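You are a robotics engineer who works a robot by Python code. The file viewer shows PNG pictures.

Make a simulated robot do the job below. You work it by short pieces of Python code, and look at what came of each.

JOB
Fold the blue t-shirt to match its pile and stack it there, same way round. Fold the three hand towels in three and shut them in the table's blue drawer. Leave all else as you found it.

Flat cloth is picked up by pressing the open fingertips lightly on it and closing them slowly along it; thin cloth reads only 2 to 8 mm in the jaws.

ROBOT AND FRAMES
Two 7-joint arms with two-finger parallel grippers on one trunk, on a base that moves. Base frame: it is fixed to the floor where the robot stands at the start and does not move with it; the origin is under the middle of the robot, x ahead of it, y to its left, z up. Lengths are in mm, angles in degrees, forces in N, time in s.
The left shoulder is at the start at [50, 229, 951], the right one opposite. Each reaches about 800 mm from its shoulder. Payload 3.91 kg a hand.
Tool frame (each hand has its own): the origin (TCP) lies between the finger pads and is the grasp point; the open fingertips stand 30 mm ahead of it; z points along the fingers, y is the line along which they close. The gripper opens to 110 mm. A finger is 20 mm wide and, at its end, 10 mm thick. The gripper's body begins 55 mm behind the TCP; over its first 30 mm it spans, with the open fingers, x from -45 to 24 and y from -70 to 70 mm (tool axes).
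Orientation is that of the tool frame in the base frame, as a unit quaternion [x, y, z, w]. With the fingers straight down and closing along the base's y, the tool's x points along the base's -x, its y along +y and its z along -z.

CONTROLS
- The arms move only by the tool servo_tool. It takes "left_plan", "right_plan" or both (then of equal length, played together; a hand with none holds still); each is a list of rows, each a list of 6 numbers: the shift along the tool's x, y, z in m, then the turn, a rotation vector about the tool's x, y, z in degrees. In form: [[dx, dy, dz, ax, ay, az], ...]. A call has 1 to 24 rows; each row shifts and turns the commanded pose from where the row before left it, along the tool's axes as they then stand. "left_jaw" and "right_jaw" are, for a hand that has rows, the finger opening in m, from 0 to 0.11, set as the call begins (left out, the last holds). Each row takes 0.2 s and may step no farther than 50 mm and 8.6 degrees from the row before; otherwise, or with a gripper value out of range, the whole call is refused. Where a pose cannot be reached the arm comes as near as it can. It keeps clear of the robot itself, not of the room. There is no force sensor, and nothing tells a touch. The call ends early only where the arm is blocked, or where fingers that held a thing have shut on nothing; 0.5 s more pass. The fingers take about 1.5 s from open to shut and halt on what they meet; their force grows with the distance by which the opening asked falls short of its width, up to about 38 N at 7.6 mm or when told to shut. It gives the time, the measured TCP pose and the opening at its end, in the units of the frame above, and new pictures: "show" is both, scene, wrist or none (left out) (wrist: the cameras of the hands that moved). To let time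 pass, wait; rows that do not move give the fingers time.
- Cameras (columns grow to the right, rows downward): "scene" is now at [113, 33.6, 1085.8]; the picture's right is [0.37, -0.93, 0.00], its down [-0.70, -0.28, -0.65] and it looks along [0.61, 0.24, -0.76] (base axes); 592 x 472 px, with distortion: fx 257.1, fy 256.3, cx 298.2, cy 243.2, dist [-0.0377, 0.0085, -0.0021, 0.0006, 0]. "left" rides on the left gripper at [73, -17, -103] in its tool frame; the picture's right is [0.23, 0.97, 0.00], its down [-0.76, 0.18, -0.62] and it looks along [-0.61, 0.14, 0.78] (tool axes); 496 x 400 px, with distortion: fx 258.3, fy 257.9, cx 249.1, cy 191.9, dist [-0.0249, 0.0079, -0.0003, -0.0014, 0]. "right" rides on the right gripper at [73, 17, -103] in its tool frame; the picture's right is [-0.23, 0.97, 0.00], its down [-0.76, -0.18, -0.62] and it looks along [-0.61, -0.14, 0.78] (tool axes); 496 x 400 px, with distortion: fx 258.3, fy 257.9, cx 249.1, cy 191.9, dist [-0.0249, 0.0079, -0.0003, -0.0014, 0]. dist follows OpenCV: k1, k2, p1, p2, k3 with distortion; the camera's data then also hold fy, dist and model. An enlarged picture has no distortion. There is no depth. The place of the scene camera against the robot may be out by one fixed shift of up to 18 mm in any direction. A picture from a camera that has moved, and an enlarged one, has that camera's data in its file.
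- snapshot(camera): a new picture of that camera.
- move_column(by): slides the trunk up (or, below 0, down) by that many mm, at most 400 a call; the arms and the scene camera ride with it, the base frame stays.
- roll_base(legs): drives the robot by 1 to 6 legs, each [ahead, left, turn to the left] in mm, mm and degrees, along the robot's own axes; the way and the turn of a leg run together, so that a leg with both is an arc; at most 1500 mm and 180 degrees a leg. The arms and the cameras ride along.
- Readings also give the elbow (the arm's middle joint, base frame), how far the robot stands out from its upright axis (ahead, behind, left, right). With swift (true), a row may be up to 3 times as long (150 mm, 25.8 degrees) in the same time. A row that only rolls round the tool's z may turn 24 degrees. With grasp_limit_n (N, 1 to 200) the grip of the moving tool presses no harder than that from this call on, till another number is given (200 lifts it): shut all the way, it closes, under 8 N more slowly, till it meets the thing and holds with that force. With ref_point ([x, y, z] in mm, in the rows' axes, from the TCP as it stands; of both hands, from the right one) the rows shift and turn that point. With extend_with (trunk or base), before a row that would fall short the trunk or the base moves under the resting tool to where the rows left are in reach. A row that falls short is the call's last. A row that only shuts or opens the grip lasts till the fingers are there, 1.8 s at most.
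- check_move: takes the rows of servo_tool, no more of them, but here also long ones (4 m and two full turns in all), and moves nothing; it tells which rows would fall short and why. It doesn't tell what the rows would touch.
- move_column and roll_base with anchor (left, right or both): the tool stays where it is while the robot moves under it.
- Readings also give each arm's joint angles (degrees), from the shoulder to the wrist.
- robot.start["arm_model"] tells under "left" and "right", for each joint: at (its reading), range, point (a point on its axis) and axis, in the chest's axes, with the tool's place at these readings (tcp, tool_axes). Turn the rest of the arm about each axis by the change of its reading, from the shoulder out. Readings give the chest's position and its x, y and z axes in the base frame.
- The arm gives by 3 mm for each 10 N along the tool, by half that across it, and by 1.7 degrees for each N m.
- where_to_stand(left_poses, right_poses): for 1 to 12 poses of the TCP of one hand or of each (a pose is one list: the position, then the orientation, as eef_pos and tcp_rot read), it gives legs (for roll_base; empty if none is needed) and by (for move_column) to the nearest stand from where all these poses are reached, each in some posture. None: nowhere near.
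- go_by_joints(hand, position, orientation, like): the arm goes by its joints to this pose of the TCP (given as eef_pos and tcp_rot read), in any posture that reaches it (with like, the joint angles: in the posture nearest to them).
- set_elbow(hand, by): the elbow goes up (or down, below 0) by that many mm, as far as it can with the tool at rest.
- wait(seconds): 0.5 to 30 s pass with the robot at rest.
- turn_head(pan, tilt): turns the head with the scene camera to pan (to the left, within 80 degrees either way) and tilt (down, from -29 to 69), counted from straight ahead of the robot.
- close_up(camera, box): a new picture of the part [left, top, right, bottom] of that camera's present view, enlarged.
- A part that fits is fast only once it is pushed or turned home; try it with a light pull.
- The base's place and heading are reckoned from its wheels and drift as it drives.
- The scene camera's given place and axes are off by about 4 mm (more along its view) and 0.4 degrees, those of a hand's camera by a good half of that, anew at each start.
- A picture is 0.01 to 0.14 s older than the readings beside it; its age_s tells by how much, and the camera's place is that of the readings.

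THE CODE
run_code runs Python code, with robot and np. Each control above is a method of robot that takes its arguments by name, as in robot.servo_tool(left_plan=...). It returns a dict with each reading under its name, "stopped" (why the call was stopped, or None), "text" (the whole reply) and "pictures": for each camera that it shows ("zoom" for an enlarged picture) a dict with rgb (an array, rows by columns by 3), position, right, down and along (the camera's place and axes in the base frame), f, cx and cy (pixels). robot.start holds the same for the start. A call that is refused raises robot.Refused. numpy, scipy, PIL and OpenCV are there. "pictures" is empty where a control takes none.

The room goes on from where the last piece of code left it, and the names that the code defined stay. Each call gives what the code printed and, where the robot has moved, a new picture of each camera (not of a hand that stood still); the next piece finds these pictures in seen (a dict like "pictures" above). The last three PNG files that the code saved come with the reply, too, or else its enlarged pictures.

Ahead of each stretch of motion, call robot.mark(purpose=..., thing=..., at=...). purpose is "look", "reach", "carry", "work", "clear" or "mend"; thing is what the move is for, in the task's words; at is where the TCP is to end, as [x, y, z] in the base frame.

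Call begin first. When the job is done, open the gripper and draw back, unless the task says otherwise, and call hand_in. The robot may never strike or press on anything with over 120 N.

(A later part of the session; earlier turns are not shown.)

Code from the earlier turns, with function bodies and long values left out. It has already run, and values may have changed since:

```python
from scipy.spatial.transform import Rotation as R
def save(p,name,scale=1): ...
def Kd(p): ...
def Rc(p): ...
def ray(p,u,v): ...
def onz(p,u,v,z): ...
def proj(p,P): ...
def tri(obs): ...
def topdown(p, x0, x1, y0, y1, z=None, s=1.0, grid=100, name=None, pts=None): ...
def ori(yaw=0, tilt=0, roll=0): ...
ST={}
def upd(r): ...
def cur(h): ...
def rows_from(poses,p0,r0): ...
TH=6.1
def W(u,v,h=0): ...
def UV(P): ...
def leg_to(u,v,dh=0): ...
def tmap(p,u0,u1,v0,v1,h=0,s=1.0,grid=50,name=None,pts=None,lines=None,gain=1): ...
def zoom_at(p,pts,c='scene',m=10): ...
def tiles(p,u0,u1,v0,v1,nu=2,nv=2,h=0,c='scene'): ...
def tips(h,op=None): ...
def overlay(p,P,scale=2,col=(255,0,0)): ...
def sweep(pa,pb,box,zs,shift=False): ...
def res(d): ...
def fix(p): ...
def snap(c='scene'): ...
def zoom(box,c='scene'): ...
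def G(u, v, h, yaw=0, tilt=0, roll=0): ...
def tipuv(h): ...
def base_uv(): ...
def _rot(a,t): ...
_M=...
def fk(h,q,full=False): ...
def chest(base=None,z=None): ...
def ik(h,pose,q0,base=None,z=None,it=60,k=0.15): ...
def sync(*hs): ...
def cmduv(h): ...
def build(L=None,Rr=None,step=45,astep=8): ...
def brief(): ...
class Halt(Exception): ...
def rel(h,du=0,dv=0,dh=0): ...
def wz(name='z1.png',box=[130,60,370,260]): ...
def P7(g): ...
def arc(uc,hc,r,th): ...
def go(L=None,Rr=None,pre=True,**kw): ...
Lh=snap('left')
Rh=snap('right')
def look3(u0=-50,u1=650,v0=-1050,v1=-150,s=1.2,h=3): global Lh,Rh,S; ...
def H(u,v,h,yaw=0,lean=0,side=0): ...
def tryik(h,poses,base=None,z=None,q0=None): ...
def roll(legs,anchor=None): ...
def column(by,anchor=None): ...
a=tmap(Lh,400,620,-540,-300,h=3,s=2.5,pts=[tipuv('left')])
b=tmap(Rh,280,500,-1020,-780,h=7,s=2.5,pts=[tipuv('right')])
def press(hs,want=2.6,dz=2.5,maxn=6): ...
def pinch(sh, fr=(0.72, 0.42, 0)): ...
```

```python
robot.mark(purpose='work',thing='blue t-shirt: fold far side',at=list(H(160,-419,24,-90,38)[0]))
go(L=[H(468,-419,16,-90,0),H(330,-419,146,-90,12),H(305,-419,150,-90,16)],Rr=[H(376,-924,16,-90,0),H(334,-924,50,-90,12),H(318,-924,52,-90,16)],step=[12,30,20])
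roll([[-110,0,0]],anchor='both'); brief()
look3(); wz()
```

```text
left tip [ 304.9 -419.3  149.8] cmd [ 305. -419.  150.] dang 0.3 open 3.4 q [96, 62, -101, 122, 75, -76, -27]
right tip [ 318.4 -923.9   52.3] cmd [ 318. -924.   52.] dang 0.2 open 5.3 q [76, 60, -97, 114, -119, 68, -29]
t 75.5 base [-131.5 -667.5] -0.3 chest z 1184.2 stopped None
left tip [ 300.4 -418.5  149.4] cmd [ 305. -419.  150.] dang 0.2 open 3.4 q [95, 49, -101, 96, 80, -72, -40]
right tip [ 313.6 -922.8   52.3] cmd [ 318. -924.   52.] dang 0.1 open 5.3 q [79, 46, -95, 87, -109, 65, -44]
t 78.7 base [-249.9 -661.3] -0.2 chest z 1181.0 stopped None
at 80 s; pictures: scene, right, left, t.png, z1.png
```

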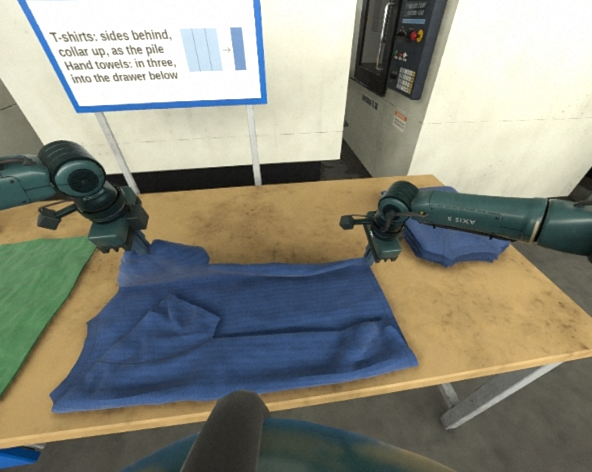

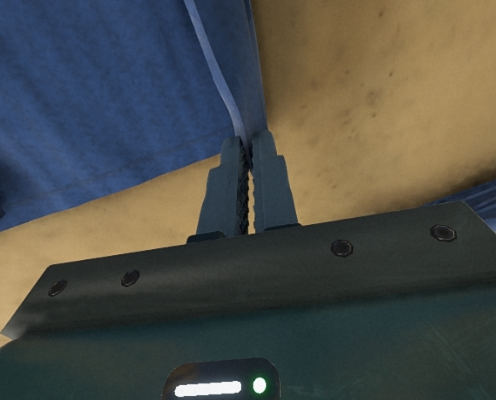

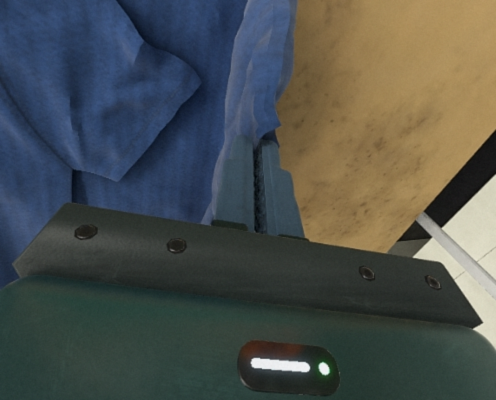

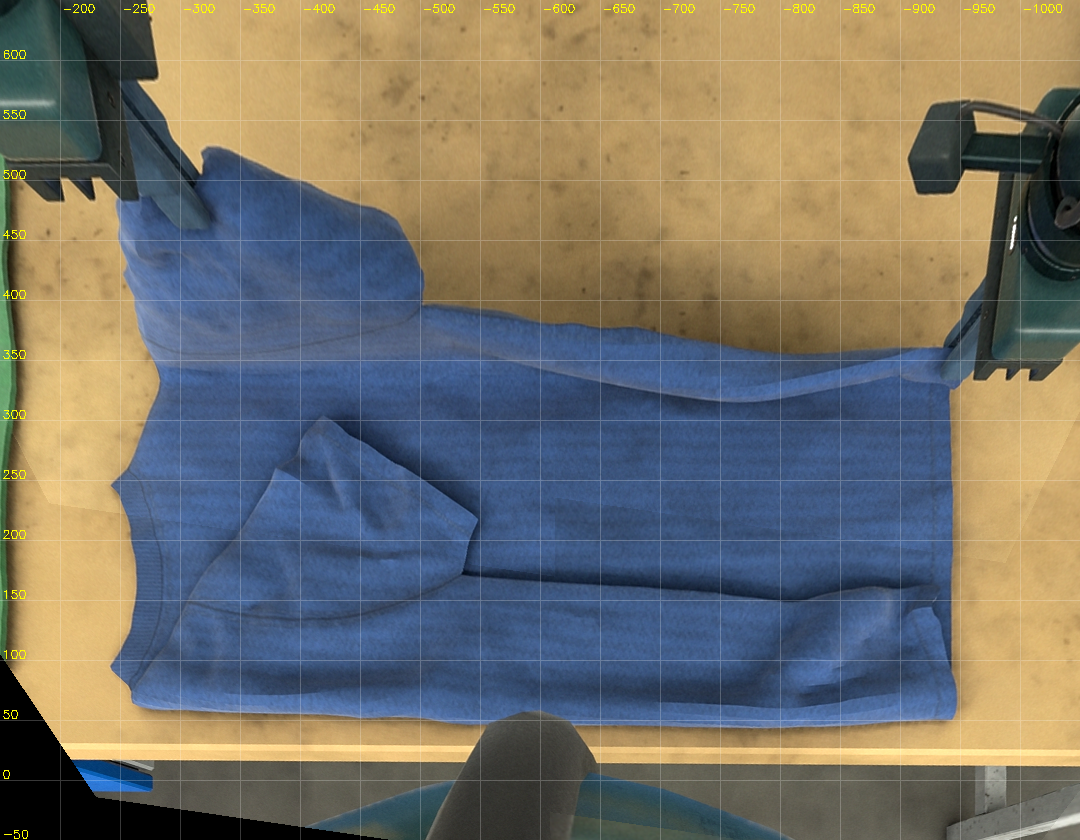

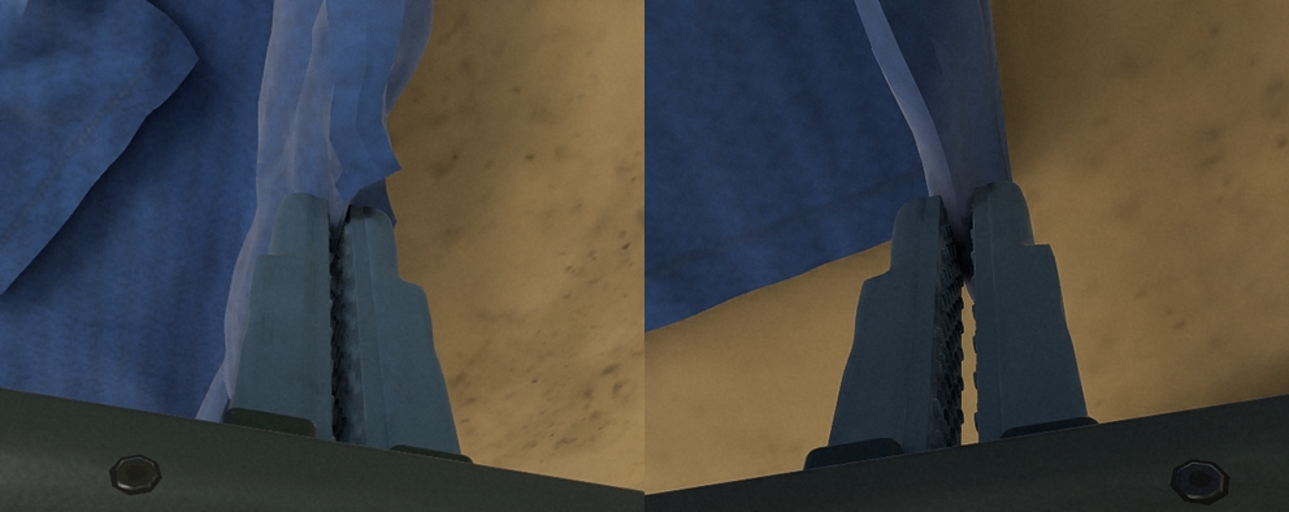

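```python
sync()
def roll(legs,anchor=None):
    r=upd(robot.roll_base(legs=legs,**({'anchor':anchor} if anchor else {})))
    if r['stopped']: print('ROLL STOPPED',r['text'])
    sync(); return r
def column(by,anchor=None):
    r=upd(robot.move_column(by=by,**({'anchor':anchor} if anchor else {})))
    if r['stopped']: print('COL STOPPED',r['text'])
    sync(); return r
go(L=[H(235,-419,88,-90,28),H(165,-419,26,-90,38)],Rr=[H(298,-923,42,-90,28),H(280,-923,26,-90,38)],step=25)
look3(); wz(box=[0,0,496,300])
```

```text
left tip [ 165.1 -419.    25.9] cmd [ 165. -419.   26.] dang 0.3 open 3.2 q [70, 65, -111, 130, 14, -63, 2]
right tip [ 279.5 -922.9   26.5] cmd [ 280. -923.   26.] dang 0.0 open 5.2 q [67, 57, -97, 108, -150, 54, -15]
t 81.6 base [-250.  -661.3] -0.2 chest z 1181.0 stopped None
at 83 s; pictures: scene, right, left, t.png, z1.png
```

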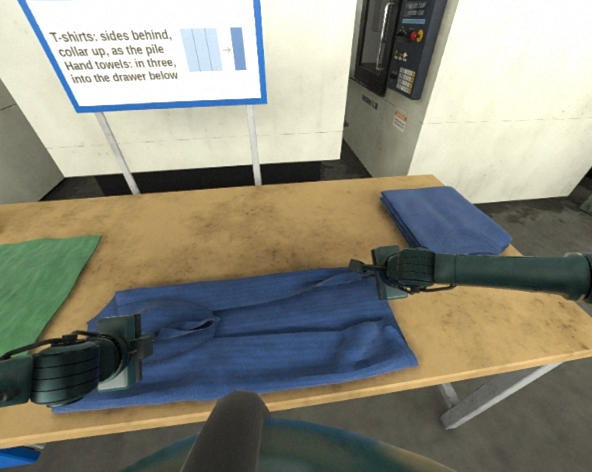

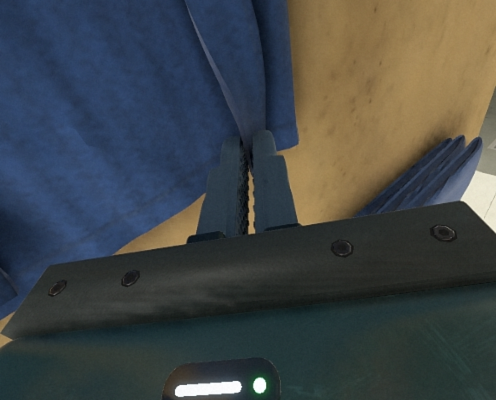

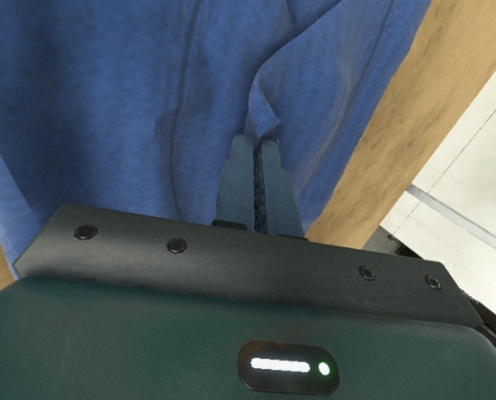

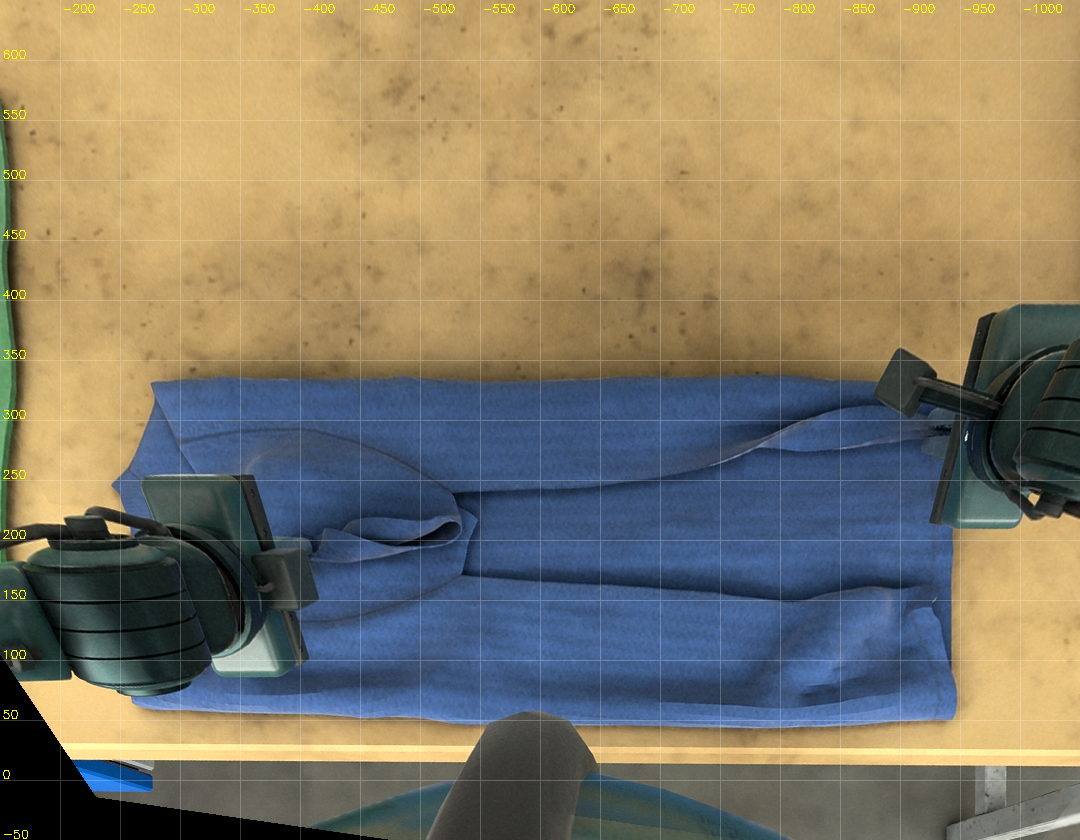

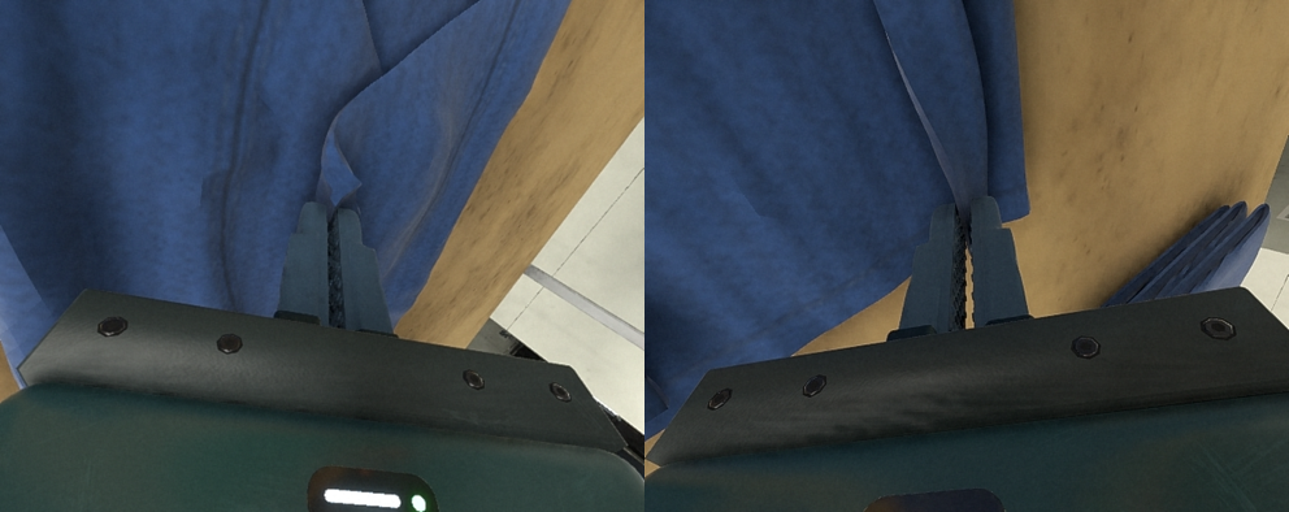

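```python
robot.mark(purpose='clear',thing='blue t-shirt: far side',at=list(H(90,-400,90,-60,0)[0]))
go(L=[H(162,-419,30,-90,30),H(157,-419,31,-90,24)],Rr=[H(278,-923,31,-90,30),H(273,-923,32,-90,24)],lj=32,rj=32,quiet=True)
go(L=[H(95,-419,27,-90,8),H(80,-400,90,-70,-5)],Rr=[H(215,-923,27,-90,8),H(200,-900,90,-100,0)],step=[18,35])
look3()
```

```text
left tip [  80.  -399.8   90.1] cmd [  80. -400.   90.] dang 0.2 open 32.2 q [89, 68, -104, 127, 85, -80, -10]
right tip [ 199.5 -900.2   91.2] cmd [ 200. -900.   90.] dang 0.2 open 32.2 q [82, 52, -93, 104, -97, 82, -27]
t 85.5 base [-250.  -661.3] -0.2 chest z 1181.5 stopped None
at 85 s; pictures: scene, right, left, t.png
```

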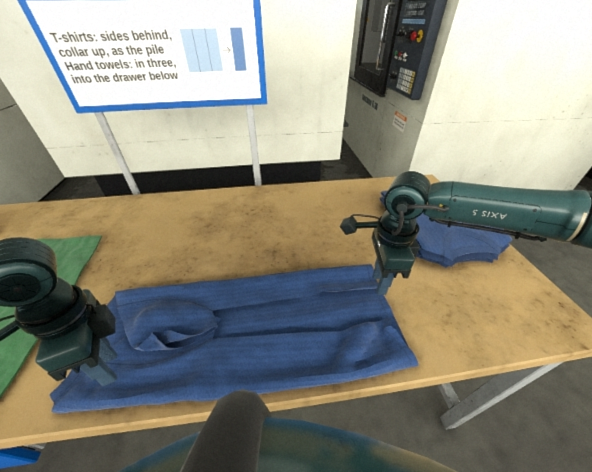

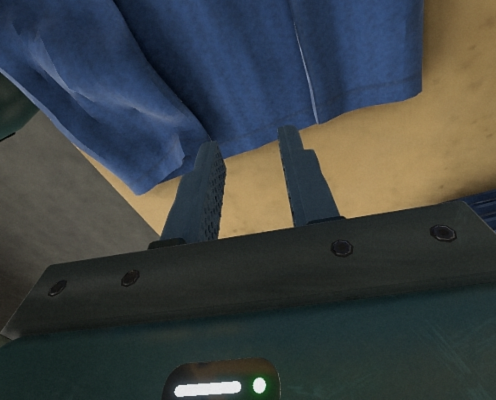

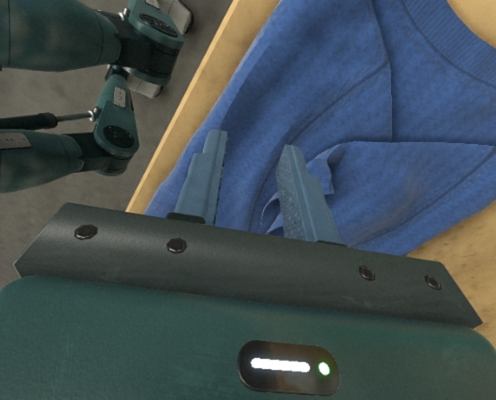

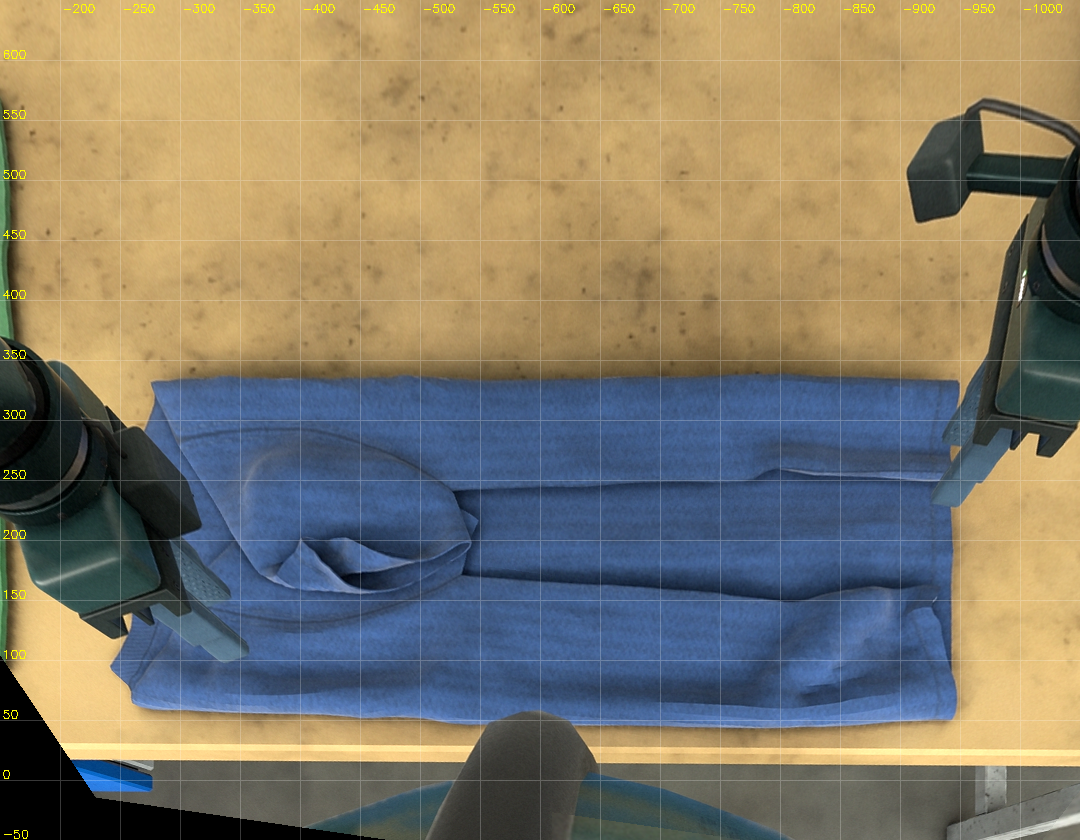

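```python
z1=zoom([115,290,235,370]); save(z1,'z1.png',1.6)
z2=zoom([230,120,400,260],'left'); save(z2,'z2.png',1.6)
```

```text
at 85 s; pictures: z1.png, z2.png
```

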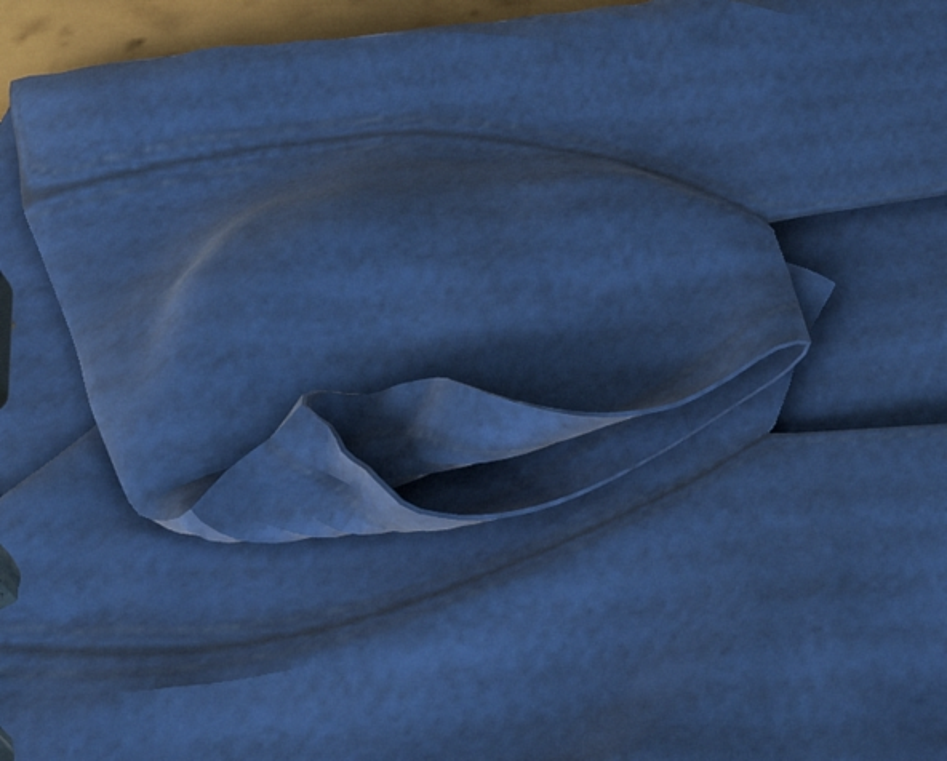

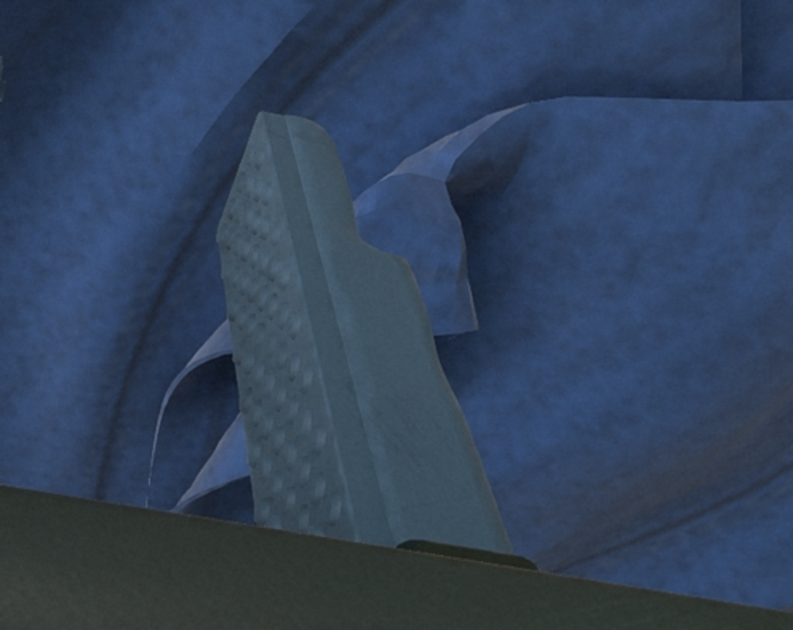

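```python
for a,b in [((303,396),(478,330)),((188,512),(447,180)),((95,425),(742,99)),((138,513),(545,100))]:
    X,e=tri([(z1,a[0]/1.6,a[1]/1.6),(z2,b[0]/1.6,b[1]/1.6)]); print(UV(X),e)
```

```text
[ 180.8 -417.7   32.6] [1.8, 1.8]
[ 152.5 -396.5   31.2] [1.7, 1.7]
[ 190.2 -355.9   18.2] [0.8, 0.8]
[ 161.  -376.8   19.5] [1.4, 1.4]
at 85 s; pictures: none, as the robot has not moved
```

```python
robot.mark(purpose='mend',thing='blue t-shirt: smooth the curled sleeve tip',at=list(H(95,-420,22,-30,-20)[0]))
go(L=[H(205,-422,62,-30,-20),H(215,-424,30,-15,-22),H(198,-424,18,-15,-22),H(150,-423,18,-15,-22),H(100,-420,23,-15,-20),H(90,-400,85,-10,-10)],lj=14,step=[40,20,12,14,18,35])
look3()
z1=zoom([80,290,235,400]); save(z1,'z1.png',1.6)
```

```text
left tip [  89.8 -399.8   85.3] cmd [  90. -400.   85.] dang 0.3 open 14.1 q [90, 64, -106, 121, 90, -81, 46]
right tip [ 199.4 -900.2   90.7] cmd [ 200. -900.   90.] dang 0.1 open 32.2 q [82, 52, -93, 104, -97, 82, -27]
t 89.8 base [-250.  -661.3] -0.2 chest z 1181.4 stopped None
at 90 s; pictures: scene, left, t.png, z1.png
```

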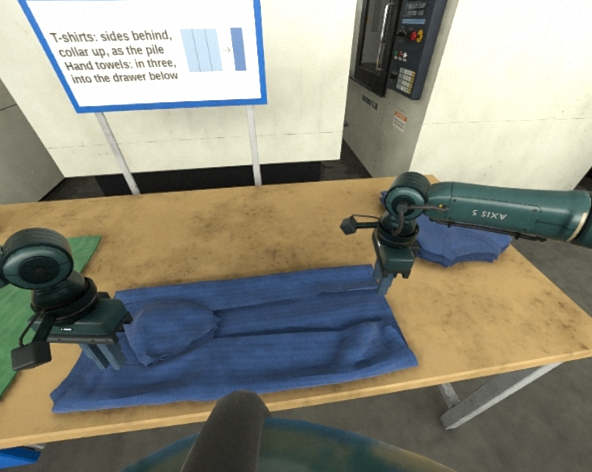

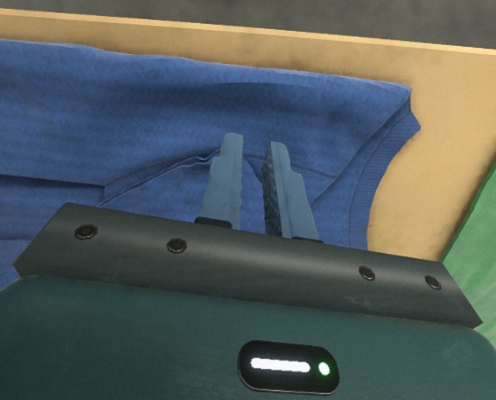

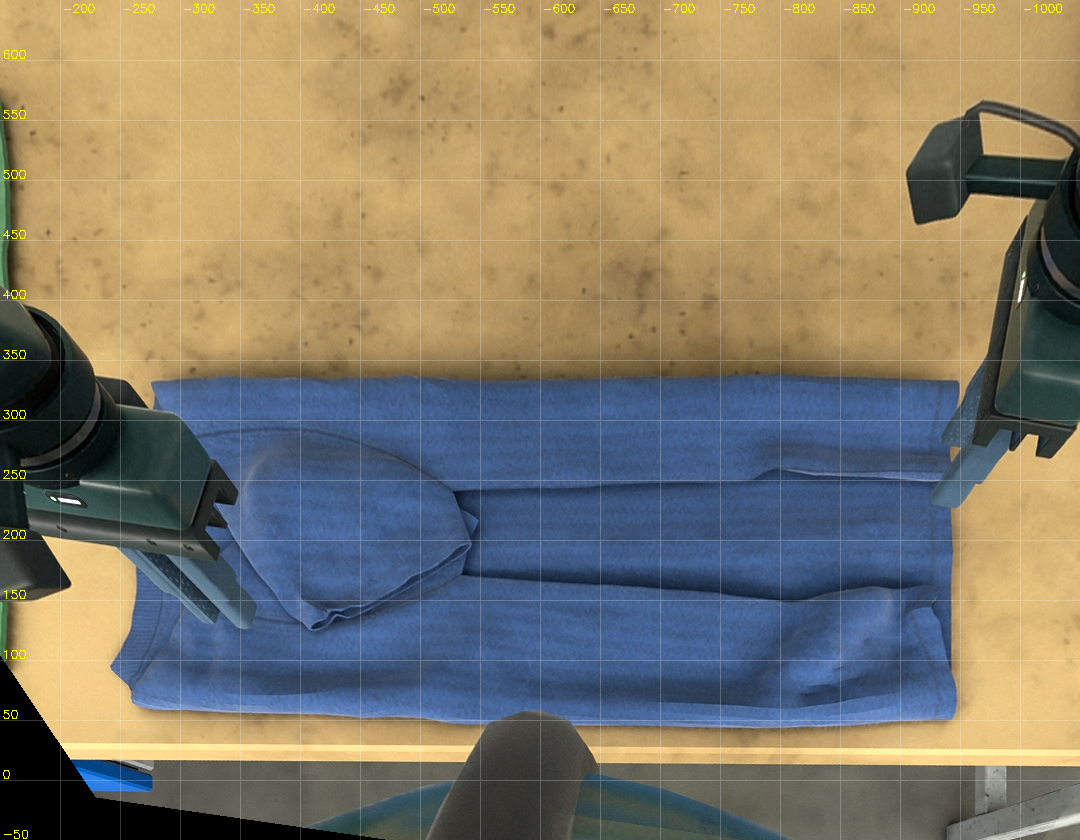

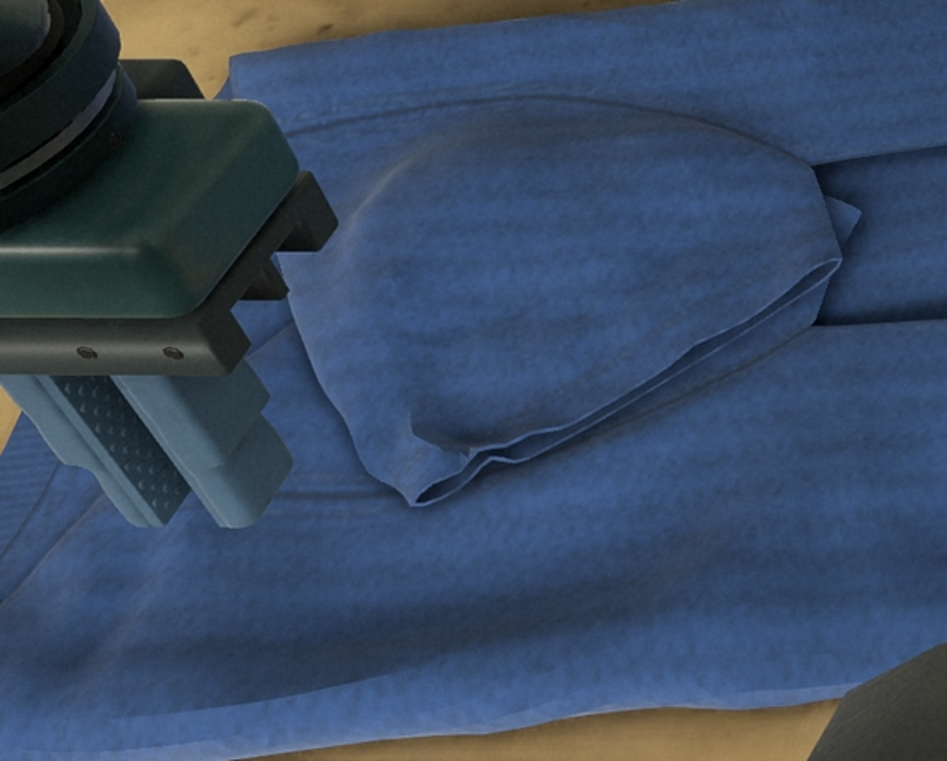

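```python
ql=tryik('left',[H(95,-650,60,0),H(95,-908,0,0),H(95,-610,275,0,0,-10)])
qr=tryik('right',[H(288,-908,60,-140),H(288,-908,8,-180),H(288,-610,280,-180,0,0)])
B=(-200,-340)
ql=tryik('left',[H(95,-610,275,0,0,-10),H(95,-320,28,0,0,-25),H(95,-305,40,-45,0,-20),H(92,-305,0,-90,0,-20),H(105,-580,290,-90,0,30),H(105,-590,400,-90,0,40)],B,q0=ql)
qr=tryik('right',[H(288,-610,280,-180,0,-10),H(288,-320,34,-180,0,-25),H(288,-305,40,-135,0,-20),H(290,-305,8,-90,0,-20),H(280,-580,290,-90,0,30),H(280,-590,400,-90,0,40)],B,q0=qr)
go(L=[H(95,-650,85,0),H(95,-908,40,0),H(95,-908,0,0),H(95,-610,275,0,0,-10)],Rr=[H(288,-908,85,-150),H(288,-908,45,-180),H(288,-908,8,-180),H(288,-610,280,-180,0,-10)],check=True);
```

```text
left [  95. -650.   60.] [  81.   19. -100.  111.   77.  -81.   94.] err 0.0 0.0 elb [345.7 308.9 -51.9]
left [  95. -908.    0.] [ 62. -22. -90.  48.  62. -84.  81.] err 102.5 9.3 elb [ 296.    94.4 -133.6]
left [  95. -610.  275.] [105.  34. -84. 119. 108. -86.  87.] err 0.0 0.0 elb [308.4 386.6  70.1]
right [ 288. -908.   60.] [ 81.  40. -94.  78. -95.  79.  -2.] err 0.0 0.0 elb [ 296.8 -412.9  -42.1]
right [ 288. -908.    8.] [ 74.  38. -93.  73. -98.  74.  37.] err 0.0 0.0 elb [ 297.4 -403.2  -70.3]
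right [ 288. -610.  280.] [107.  -7. -98.  47. -71.  95.  53.] err 0.0 0.0 elb [ 343.3 -174.1   86.5]
left [  95. -610.  275.] [111. -22. -87.  67. 109. -81.  95.] err 46.6 5.0 elb [311.5  94.4 100.1]
left [  95. -320.   28.] [ 62.  39. -94. 126.  60. -60.  89.] err 0.0 0.0 elb [ 271.2  410.7 -120.6]
left [  95. -305.   40.] [ 62.  39. -91. 128.  62. -69.  44.] err 0.0 0.0 elb [ 272.3  409.6 -120.3]
left [  92. -305.    0.] [ 54.  39. -90. 124.  55. -67.  -4.] err 0.0 0.0 elb [ 255.   407.5 -150.3]
left [ 105. -580.  290.] [ 117.  -22.  -98.   36.  118. -114.   -8.] err 216.8 27.9 elb [301.8  94.6 122.5]
left [ 105. -590.  400.] [ 133.  -22. -107.   10.  123. -114.  -28.] err 325.9 50.9 elb [260.6  95.2 185.1]
right [ 288. -610.  280.] [ 117.   44. -108.   92.  -78.   98.   45.] err 0.0 0.0 elb [ 262.9 -430.9  102.2]
right [ 288. -320.   34.] [  79.  -15. -107.   47.  -99.   95.   64.] err 0.0 0.0 elb [ 339.2 -132.7  -59.9]
right [ 288. -305.   40.] [  80.  -13. -105.   50.  -98.   92.   20.] err 0.0 0.0 elb [ 342.7 -140.2  -54.6]
right [ 290. -305.    8.] [  76.  -15. -104.   44. -102.   91.  -27.] err 0.0 0.0 elb [ 334.2 -130.9  -78.5]
right [ 280. -580.  290.] [ 97.  60. -82.  91. -61.  87. -56.] err 0.0 0.0 elb [ 222.2 -486.4   24.9]
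right [ 280. -590.  400.] [110.  58. -85.  79. -47.  94. -58.] err 0.0 0.0 elb [ 220.3 -480.9   63.8]
24 rows; left hand would fall short: row 13, 14 (row 13: joint 2 at its end (1 is at the shoulder); short by 32.0 mm and 0.0 degrees; another posture of the arm reaches the last pose; with extend_with the robot looks for a place from which the rows are in reach)
at 90 s; pictures: scene
```

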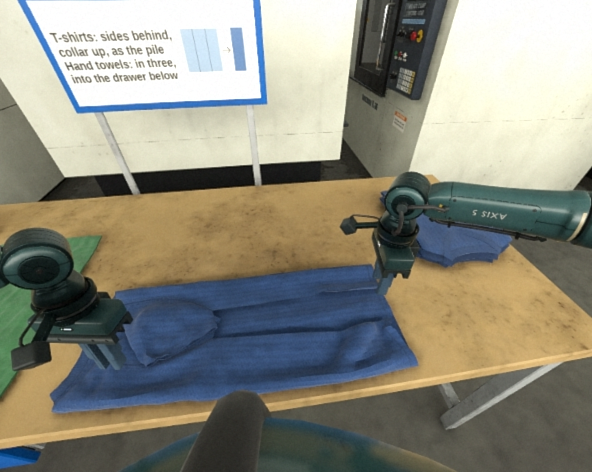

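```python
import time,itertools
def margin(h,q):
    rng=_M[h]['rng']; m=np.minimum(q-rng[:,0],rng[:,1]-q); m[3]=min(q[3]-18,rng[3,1]-q[3]); return m.min()
def score(Ls,Rs,base,z,ql0,qr0,it=35):
    m=99
    for h,ps,q in(('left',Ls,ql0),('right',Rs,qr0)):
        for p in ps:
            q,e,a,el=ik(h,p,q,base,z,it=it)
            m=min(m,margin(h,q)-(e if e>1 else 0)-(a*3 if a>0.5 else 0))
            if m<-15: return m
    return m
ql0=[80,20,-95,90,80,-80,90]; qr0=[76,30,-93,73,-98,74,37]
t=time.time()
for nm,Ls,Rs,vs in [('P1',[H(95,-908,0,0),H(95,-610,275,0,0,10)],[H(288,-908,8,-180),H(288,-610,280,-180,0,10)],range(-1000,-650,50)),
                    ('P2',[H(95,-610,275,0,0,-20),H(95,-320,28,0,0,-15),H(92,-305,0,-90,0,-15)],[H(288,-610,280,-180,0,-20),H(288,-320,34,-180,0,-15),H(290,-305,8,-90,0,-15)],range(-650,-250,50))]:
    out=[]
    for u,v,psi in itertools.product((-190,-230,-270),vs,(0,15,30,45)):
        if psi>=30 and u>-220: continue
        out.append((round(score(Ls,Rs,(u,v,psi),1181,ql0,qr0),1),u,v,psi))
    print(nm,sorted(out,reverse=True)[:12])
print(time.time()-t)
```

```text
P1 [(np.float64(13.8), -190, -850, 15), (np.float64(11.8), -230, -850, 15), (np.float64(9.6), -190, -750, 0), (np.float64(9.0), -230, -750, 0), (np.float64(8.3), -230, -1000, 45), (np.float64(7.2), -230, -900, 30), (np.float64(5.0), -190, -800, 15), (np.float64(3.9), -230, -800, 15), (np.float64(3.7), -270, -900, 30), (np.float64(3.0), -230, -950, 30), (np.float64(2.8), -190, -800, 0), (np.float64(1.7), -270, -800, 15)]
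P2 [(np.float64(8.3), -190, -450, 15), (np.float64(6.7), -230, -450, 15), (np.float64(4.7), -230, -350, 0), (np.float64(4.3), -190, -350, 0), (np.float64(2.0), -230, -500, 30), (np.float64(-0.2), -230, -600, 45), (np.float64(-12.6), -230, -550, 30), (np.float64(-18.3), -190, -400, 15), (np.float64(-20.3), -270, -600, 45), (np.float64(-22.2), -270, -500, 30), (np.float64(-24.2), -190, -400, 0), (np.float64(-28.0), -230, -400, 15)]
2.6125075817108154
at 90 s; pictures: none, as the robot has not moved
```

```python
robot.mark(purpose='reach',thing='blue t-shirt: hem',at=list(H(95,-908,0,0)[0]))
roll([leg_to(-215,-850,15)]); brief()
S=snap(); tmap(S,-50,650,-1150,-250,h=6,s=1.2,name='t2.png',gain=1.3)
go(L=[H(95,-800,75,0),H(95,-905,42,0)],Rr=[H(290,-925,80,-150),H(288,-905,48,-180)],lj=42,rj=42)
look3(v0=-1150,v1=-250)
a=tmap(Lh,0,220,-1020,-780,h=10,s=2.5,pts=[tipuv('left')]);b=tmap(Rh,180,400,-1020,-780,h=16,s=2.5,pts=[tipuv('right')])
save(np.hstack([a,b]),'t3.png')
```

```text
left tip [  49.  -511.8   84.7] cmd [  49.  -511.8   84.7] dang 0.0 open 14.1 q [90, 64, -106, 121, 90, -82, 46]
right tip [ 278.6 -969.7   91. ] cmd [ 278.6 -969.7   91. ] dang 0.0 open 32.2 q [82, 52, -93, 104, -97, 82, -27]
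t 92.1 base [-212.  -851.2] 14.2 chest z 1181.4 stopped None
left tip [  95.  -905.8   42.7] cmd [  95. -905.   42.] dang 0.4 open 42.1 q [79, -9, -103, 94, 78, -80, 91]
right tip [ 288.4 -905.2   48.1] cmd [ 288. -905.   48.] dang 0.3 open 42.1 q [75, 40, -91, 95, -102, 81, 70]
t 95.2 base [-211.9 -851.5] 14.2 chest z 1182.5 stopped None
at 95 s; pictures: scene, right, left, t2.png, t.png, t3.png
```

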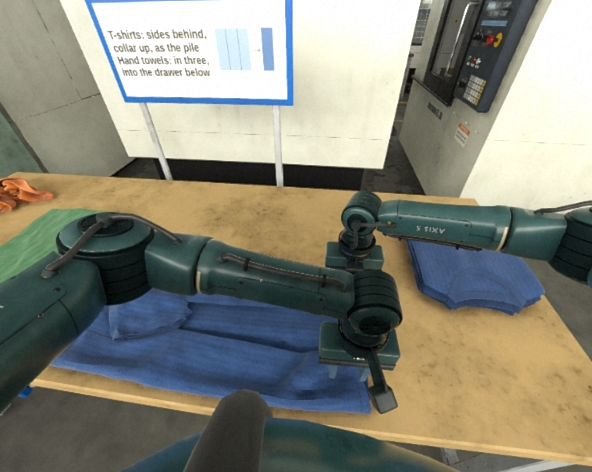

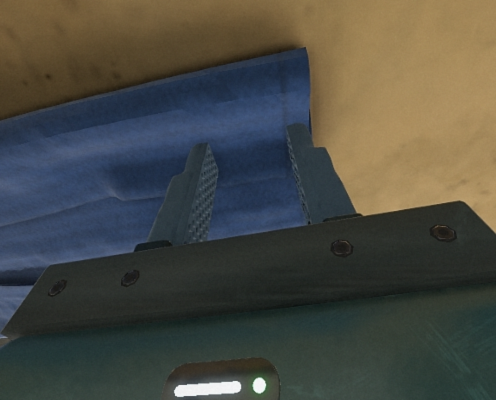

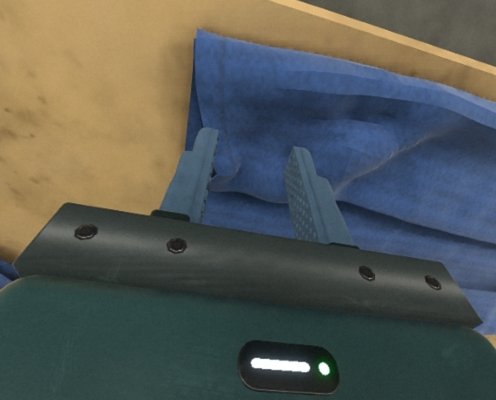

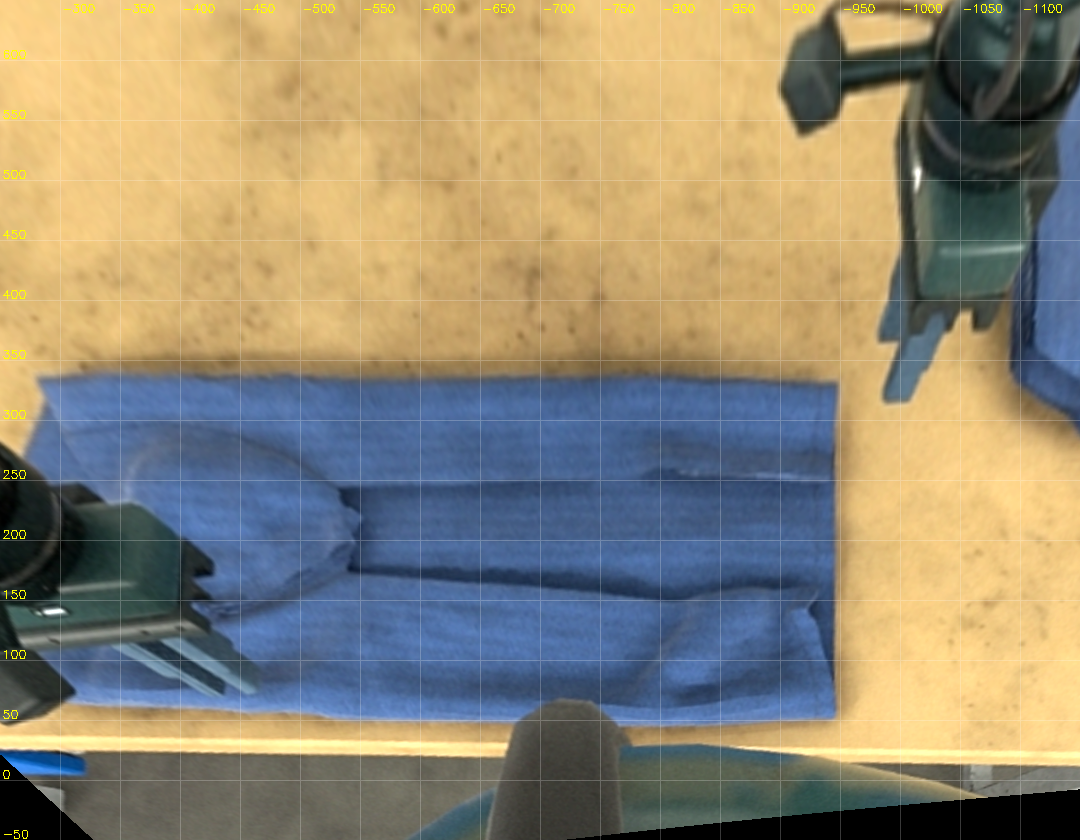

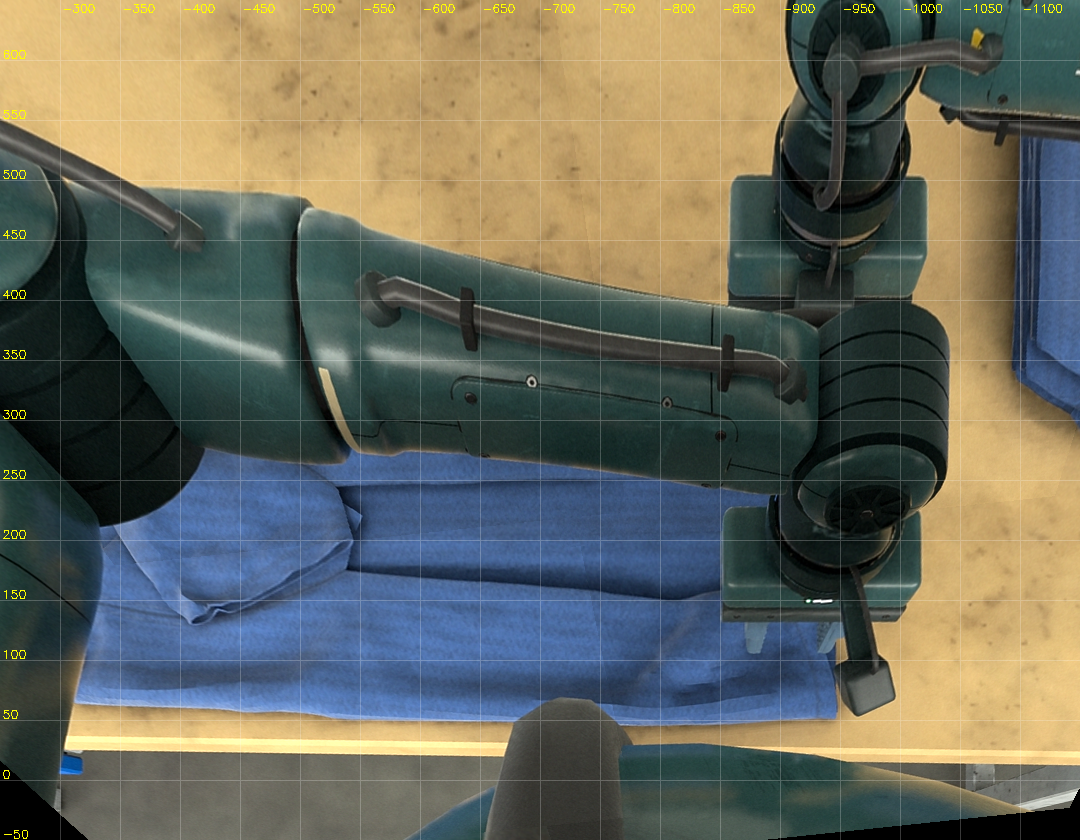

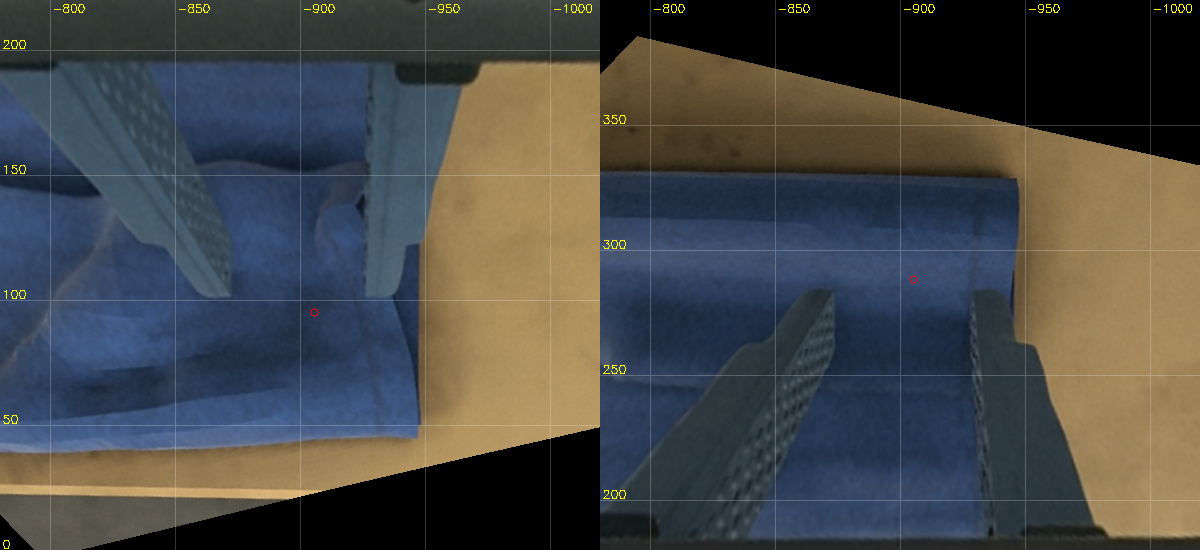

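```python
go(L=[H(87,-912,18,0),H(87,-912,2,0)],Rr=[H(293,-913,24,-180),H(293,-913,9,-180)],step=[20,8],quiet=True)
press(['left','right'],want=3)
pinch({'left':(0,15),'right':(0,15)})
wz(box=[100,20,400,260])
```

```text
{'left': (np.float64(5.3), np.float64(2.0)), 'right': (np.float64(11.4), np.float64(9.0))}
left tip [  86.4 -898.8    4.9] cmd [  87. -897.    2.] dang 0.4 open 2.2 q [76, -8, -107, 94, 74, -76, 92]
right tip [ 292.8 -897.9   11.1] cmd [ 293. -898.    9.] dang 0.4 open 4.2 q [72, 36, -92, 90, -105, 77, 69]
t 99.0 base [-211.9 -851.5] 14.2 chest z 1182.5 stopped None
at 99 s; pictures: scene, right, left, z1.png
```

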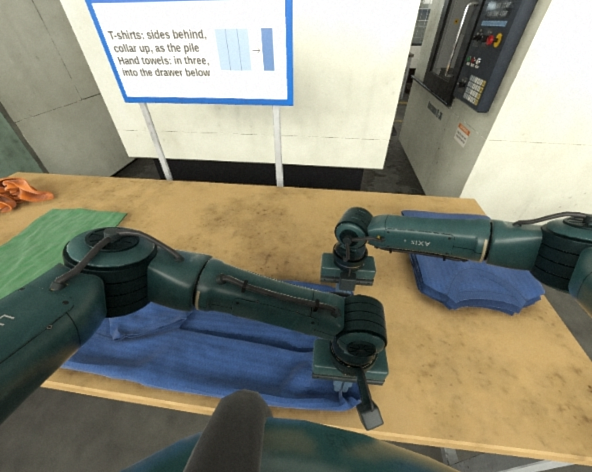

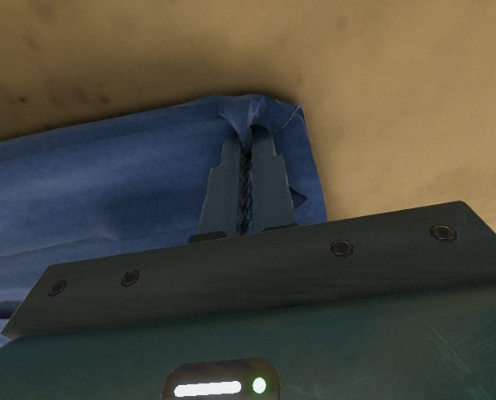

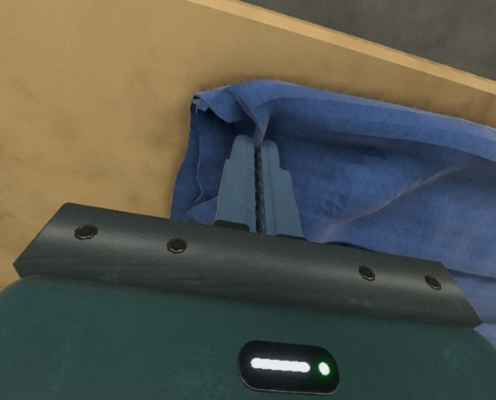

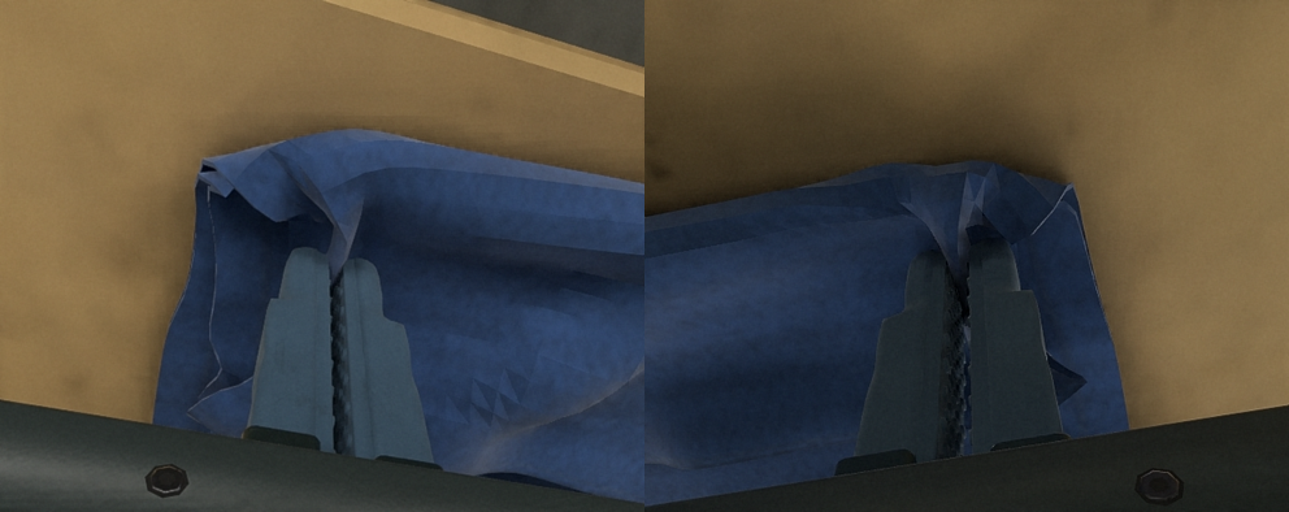

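```python
robot.mark(purpose='mend',thing='blue t-shirt: grip all layers of the hem',at=list(H(87,-912,3,0)[0]))
go(L=[rel('left',0,-7,2),rel('left',0,-15,2)],Rr=[rel('right',0,-7,1.5),rel('right',0,-15,1.5)],lj=46,rj=46,quiet=True,pre=False)
go(L=[H(87,-914,24,0,0,3),H(85,-931,22,0,0,6)],Rr=[H(293,-915,30,-180,0,3),H(294,-931,28,-180,0,6)],step=20,quiet=True)
Lh=snap('left');Rh=snap('right')
a=tmap(Lh,0,220,-1020,-780,h=6,s=2.5,pts=[tipuv('left')]);b=tmap(Rh,180,400,-1020,-780,h=12,s=2.5,pts=[tipuv('right')])
save(np.hstack([a,b]),'t3.png'); wz(box=[100,20,400,260]); brief()
```

```text
left tip [  84.3 -931.8   22.9] cmd [  85. -931.   22.] dang 0.4 open 45.8 q [77, -19, -106, 85, 79, -83, 92]
right tip [ 294.3 -930.5   28.4] cmd [ 294. -931.   28.] dang 0.1 open 45.8 q [71, 46, -89, 96, -102, 74, 64]
t 101.2 base [-211.9 -851.5] 14.2 chest z 1181.5 stopped None
at 101 s; pictures: scene, right, left, t3.png, z1.png
```

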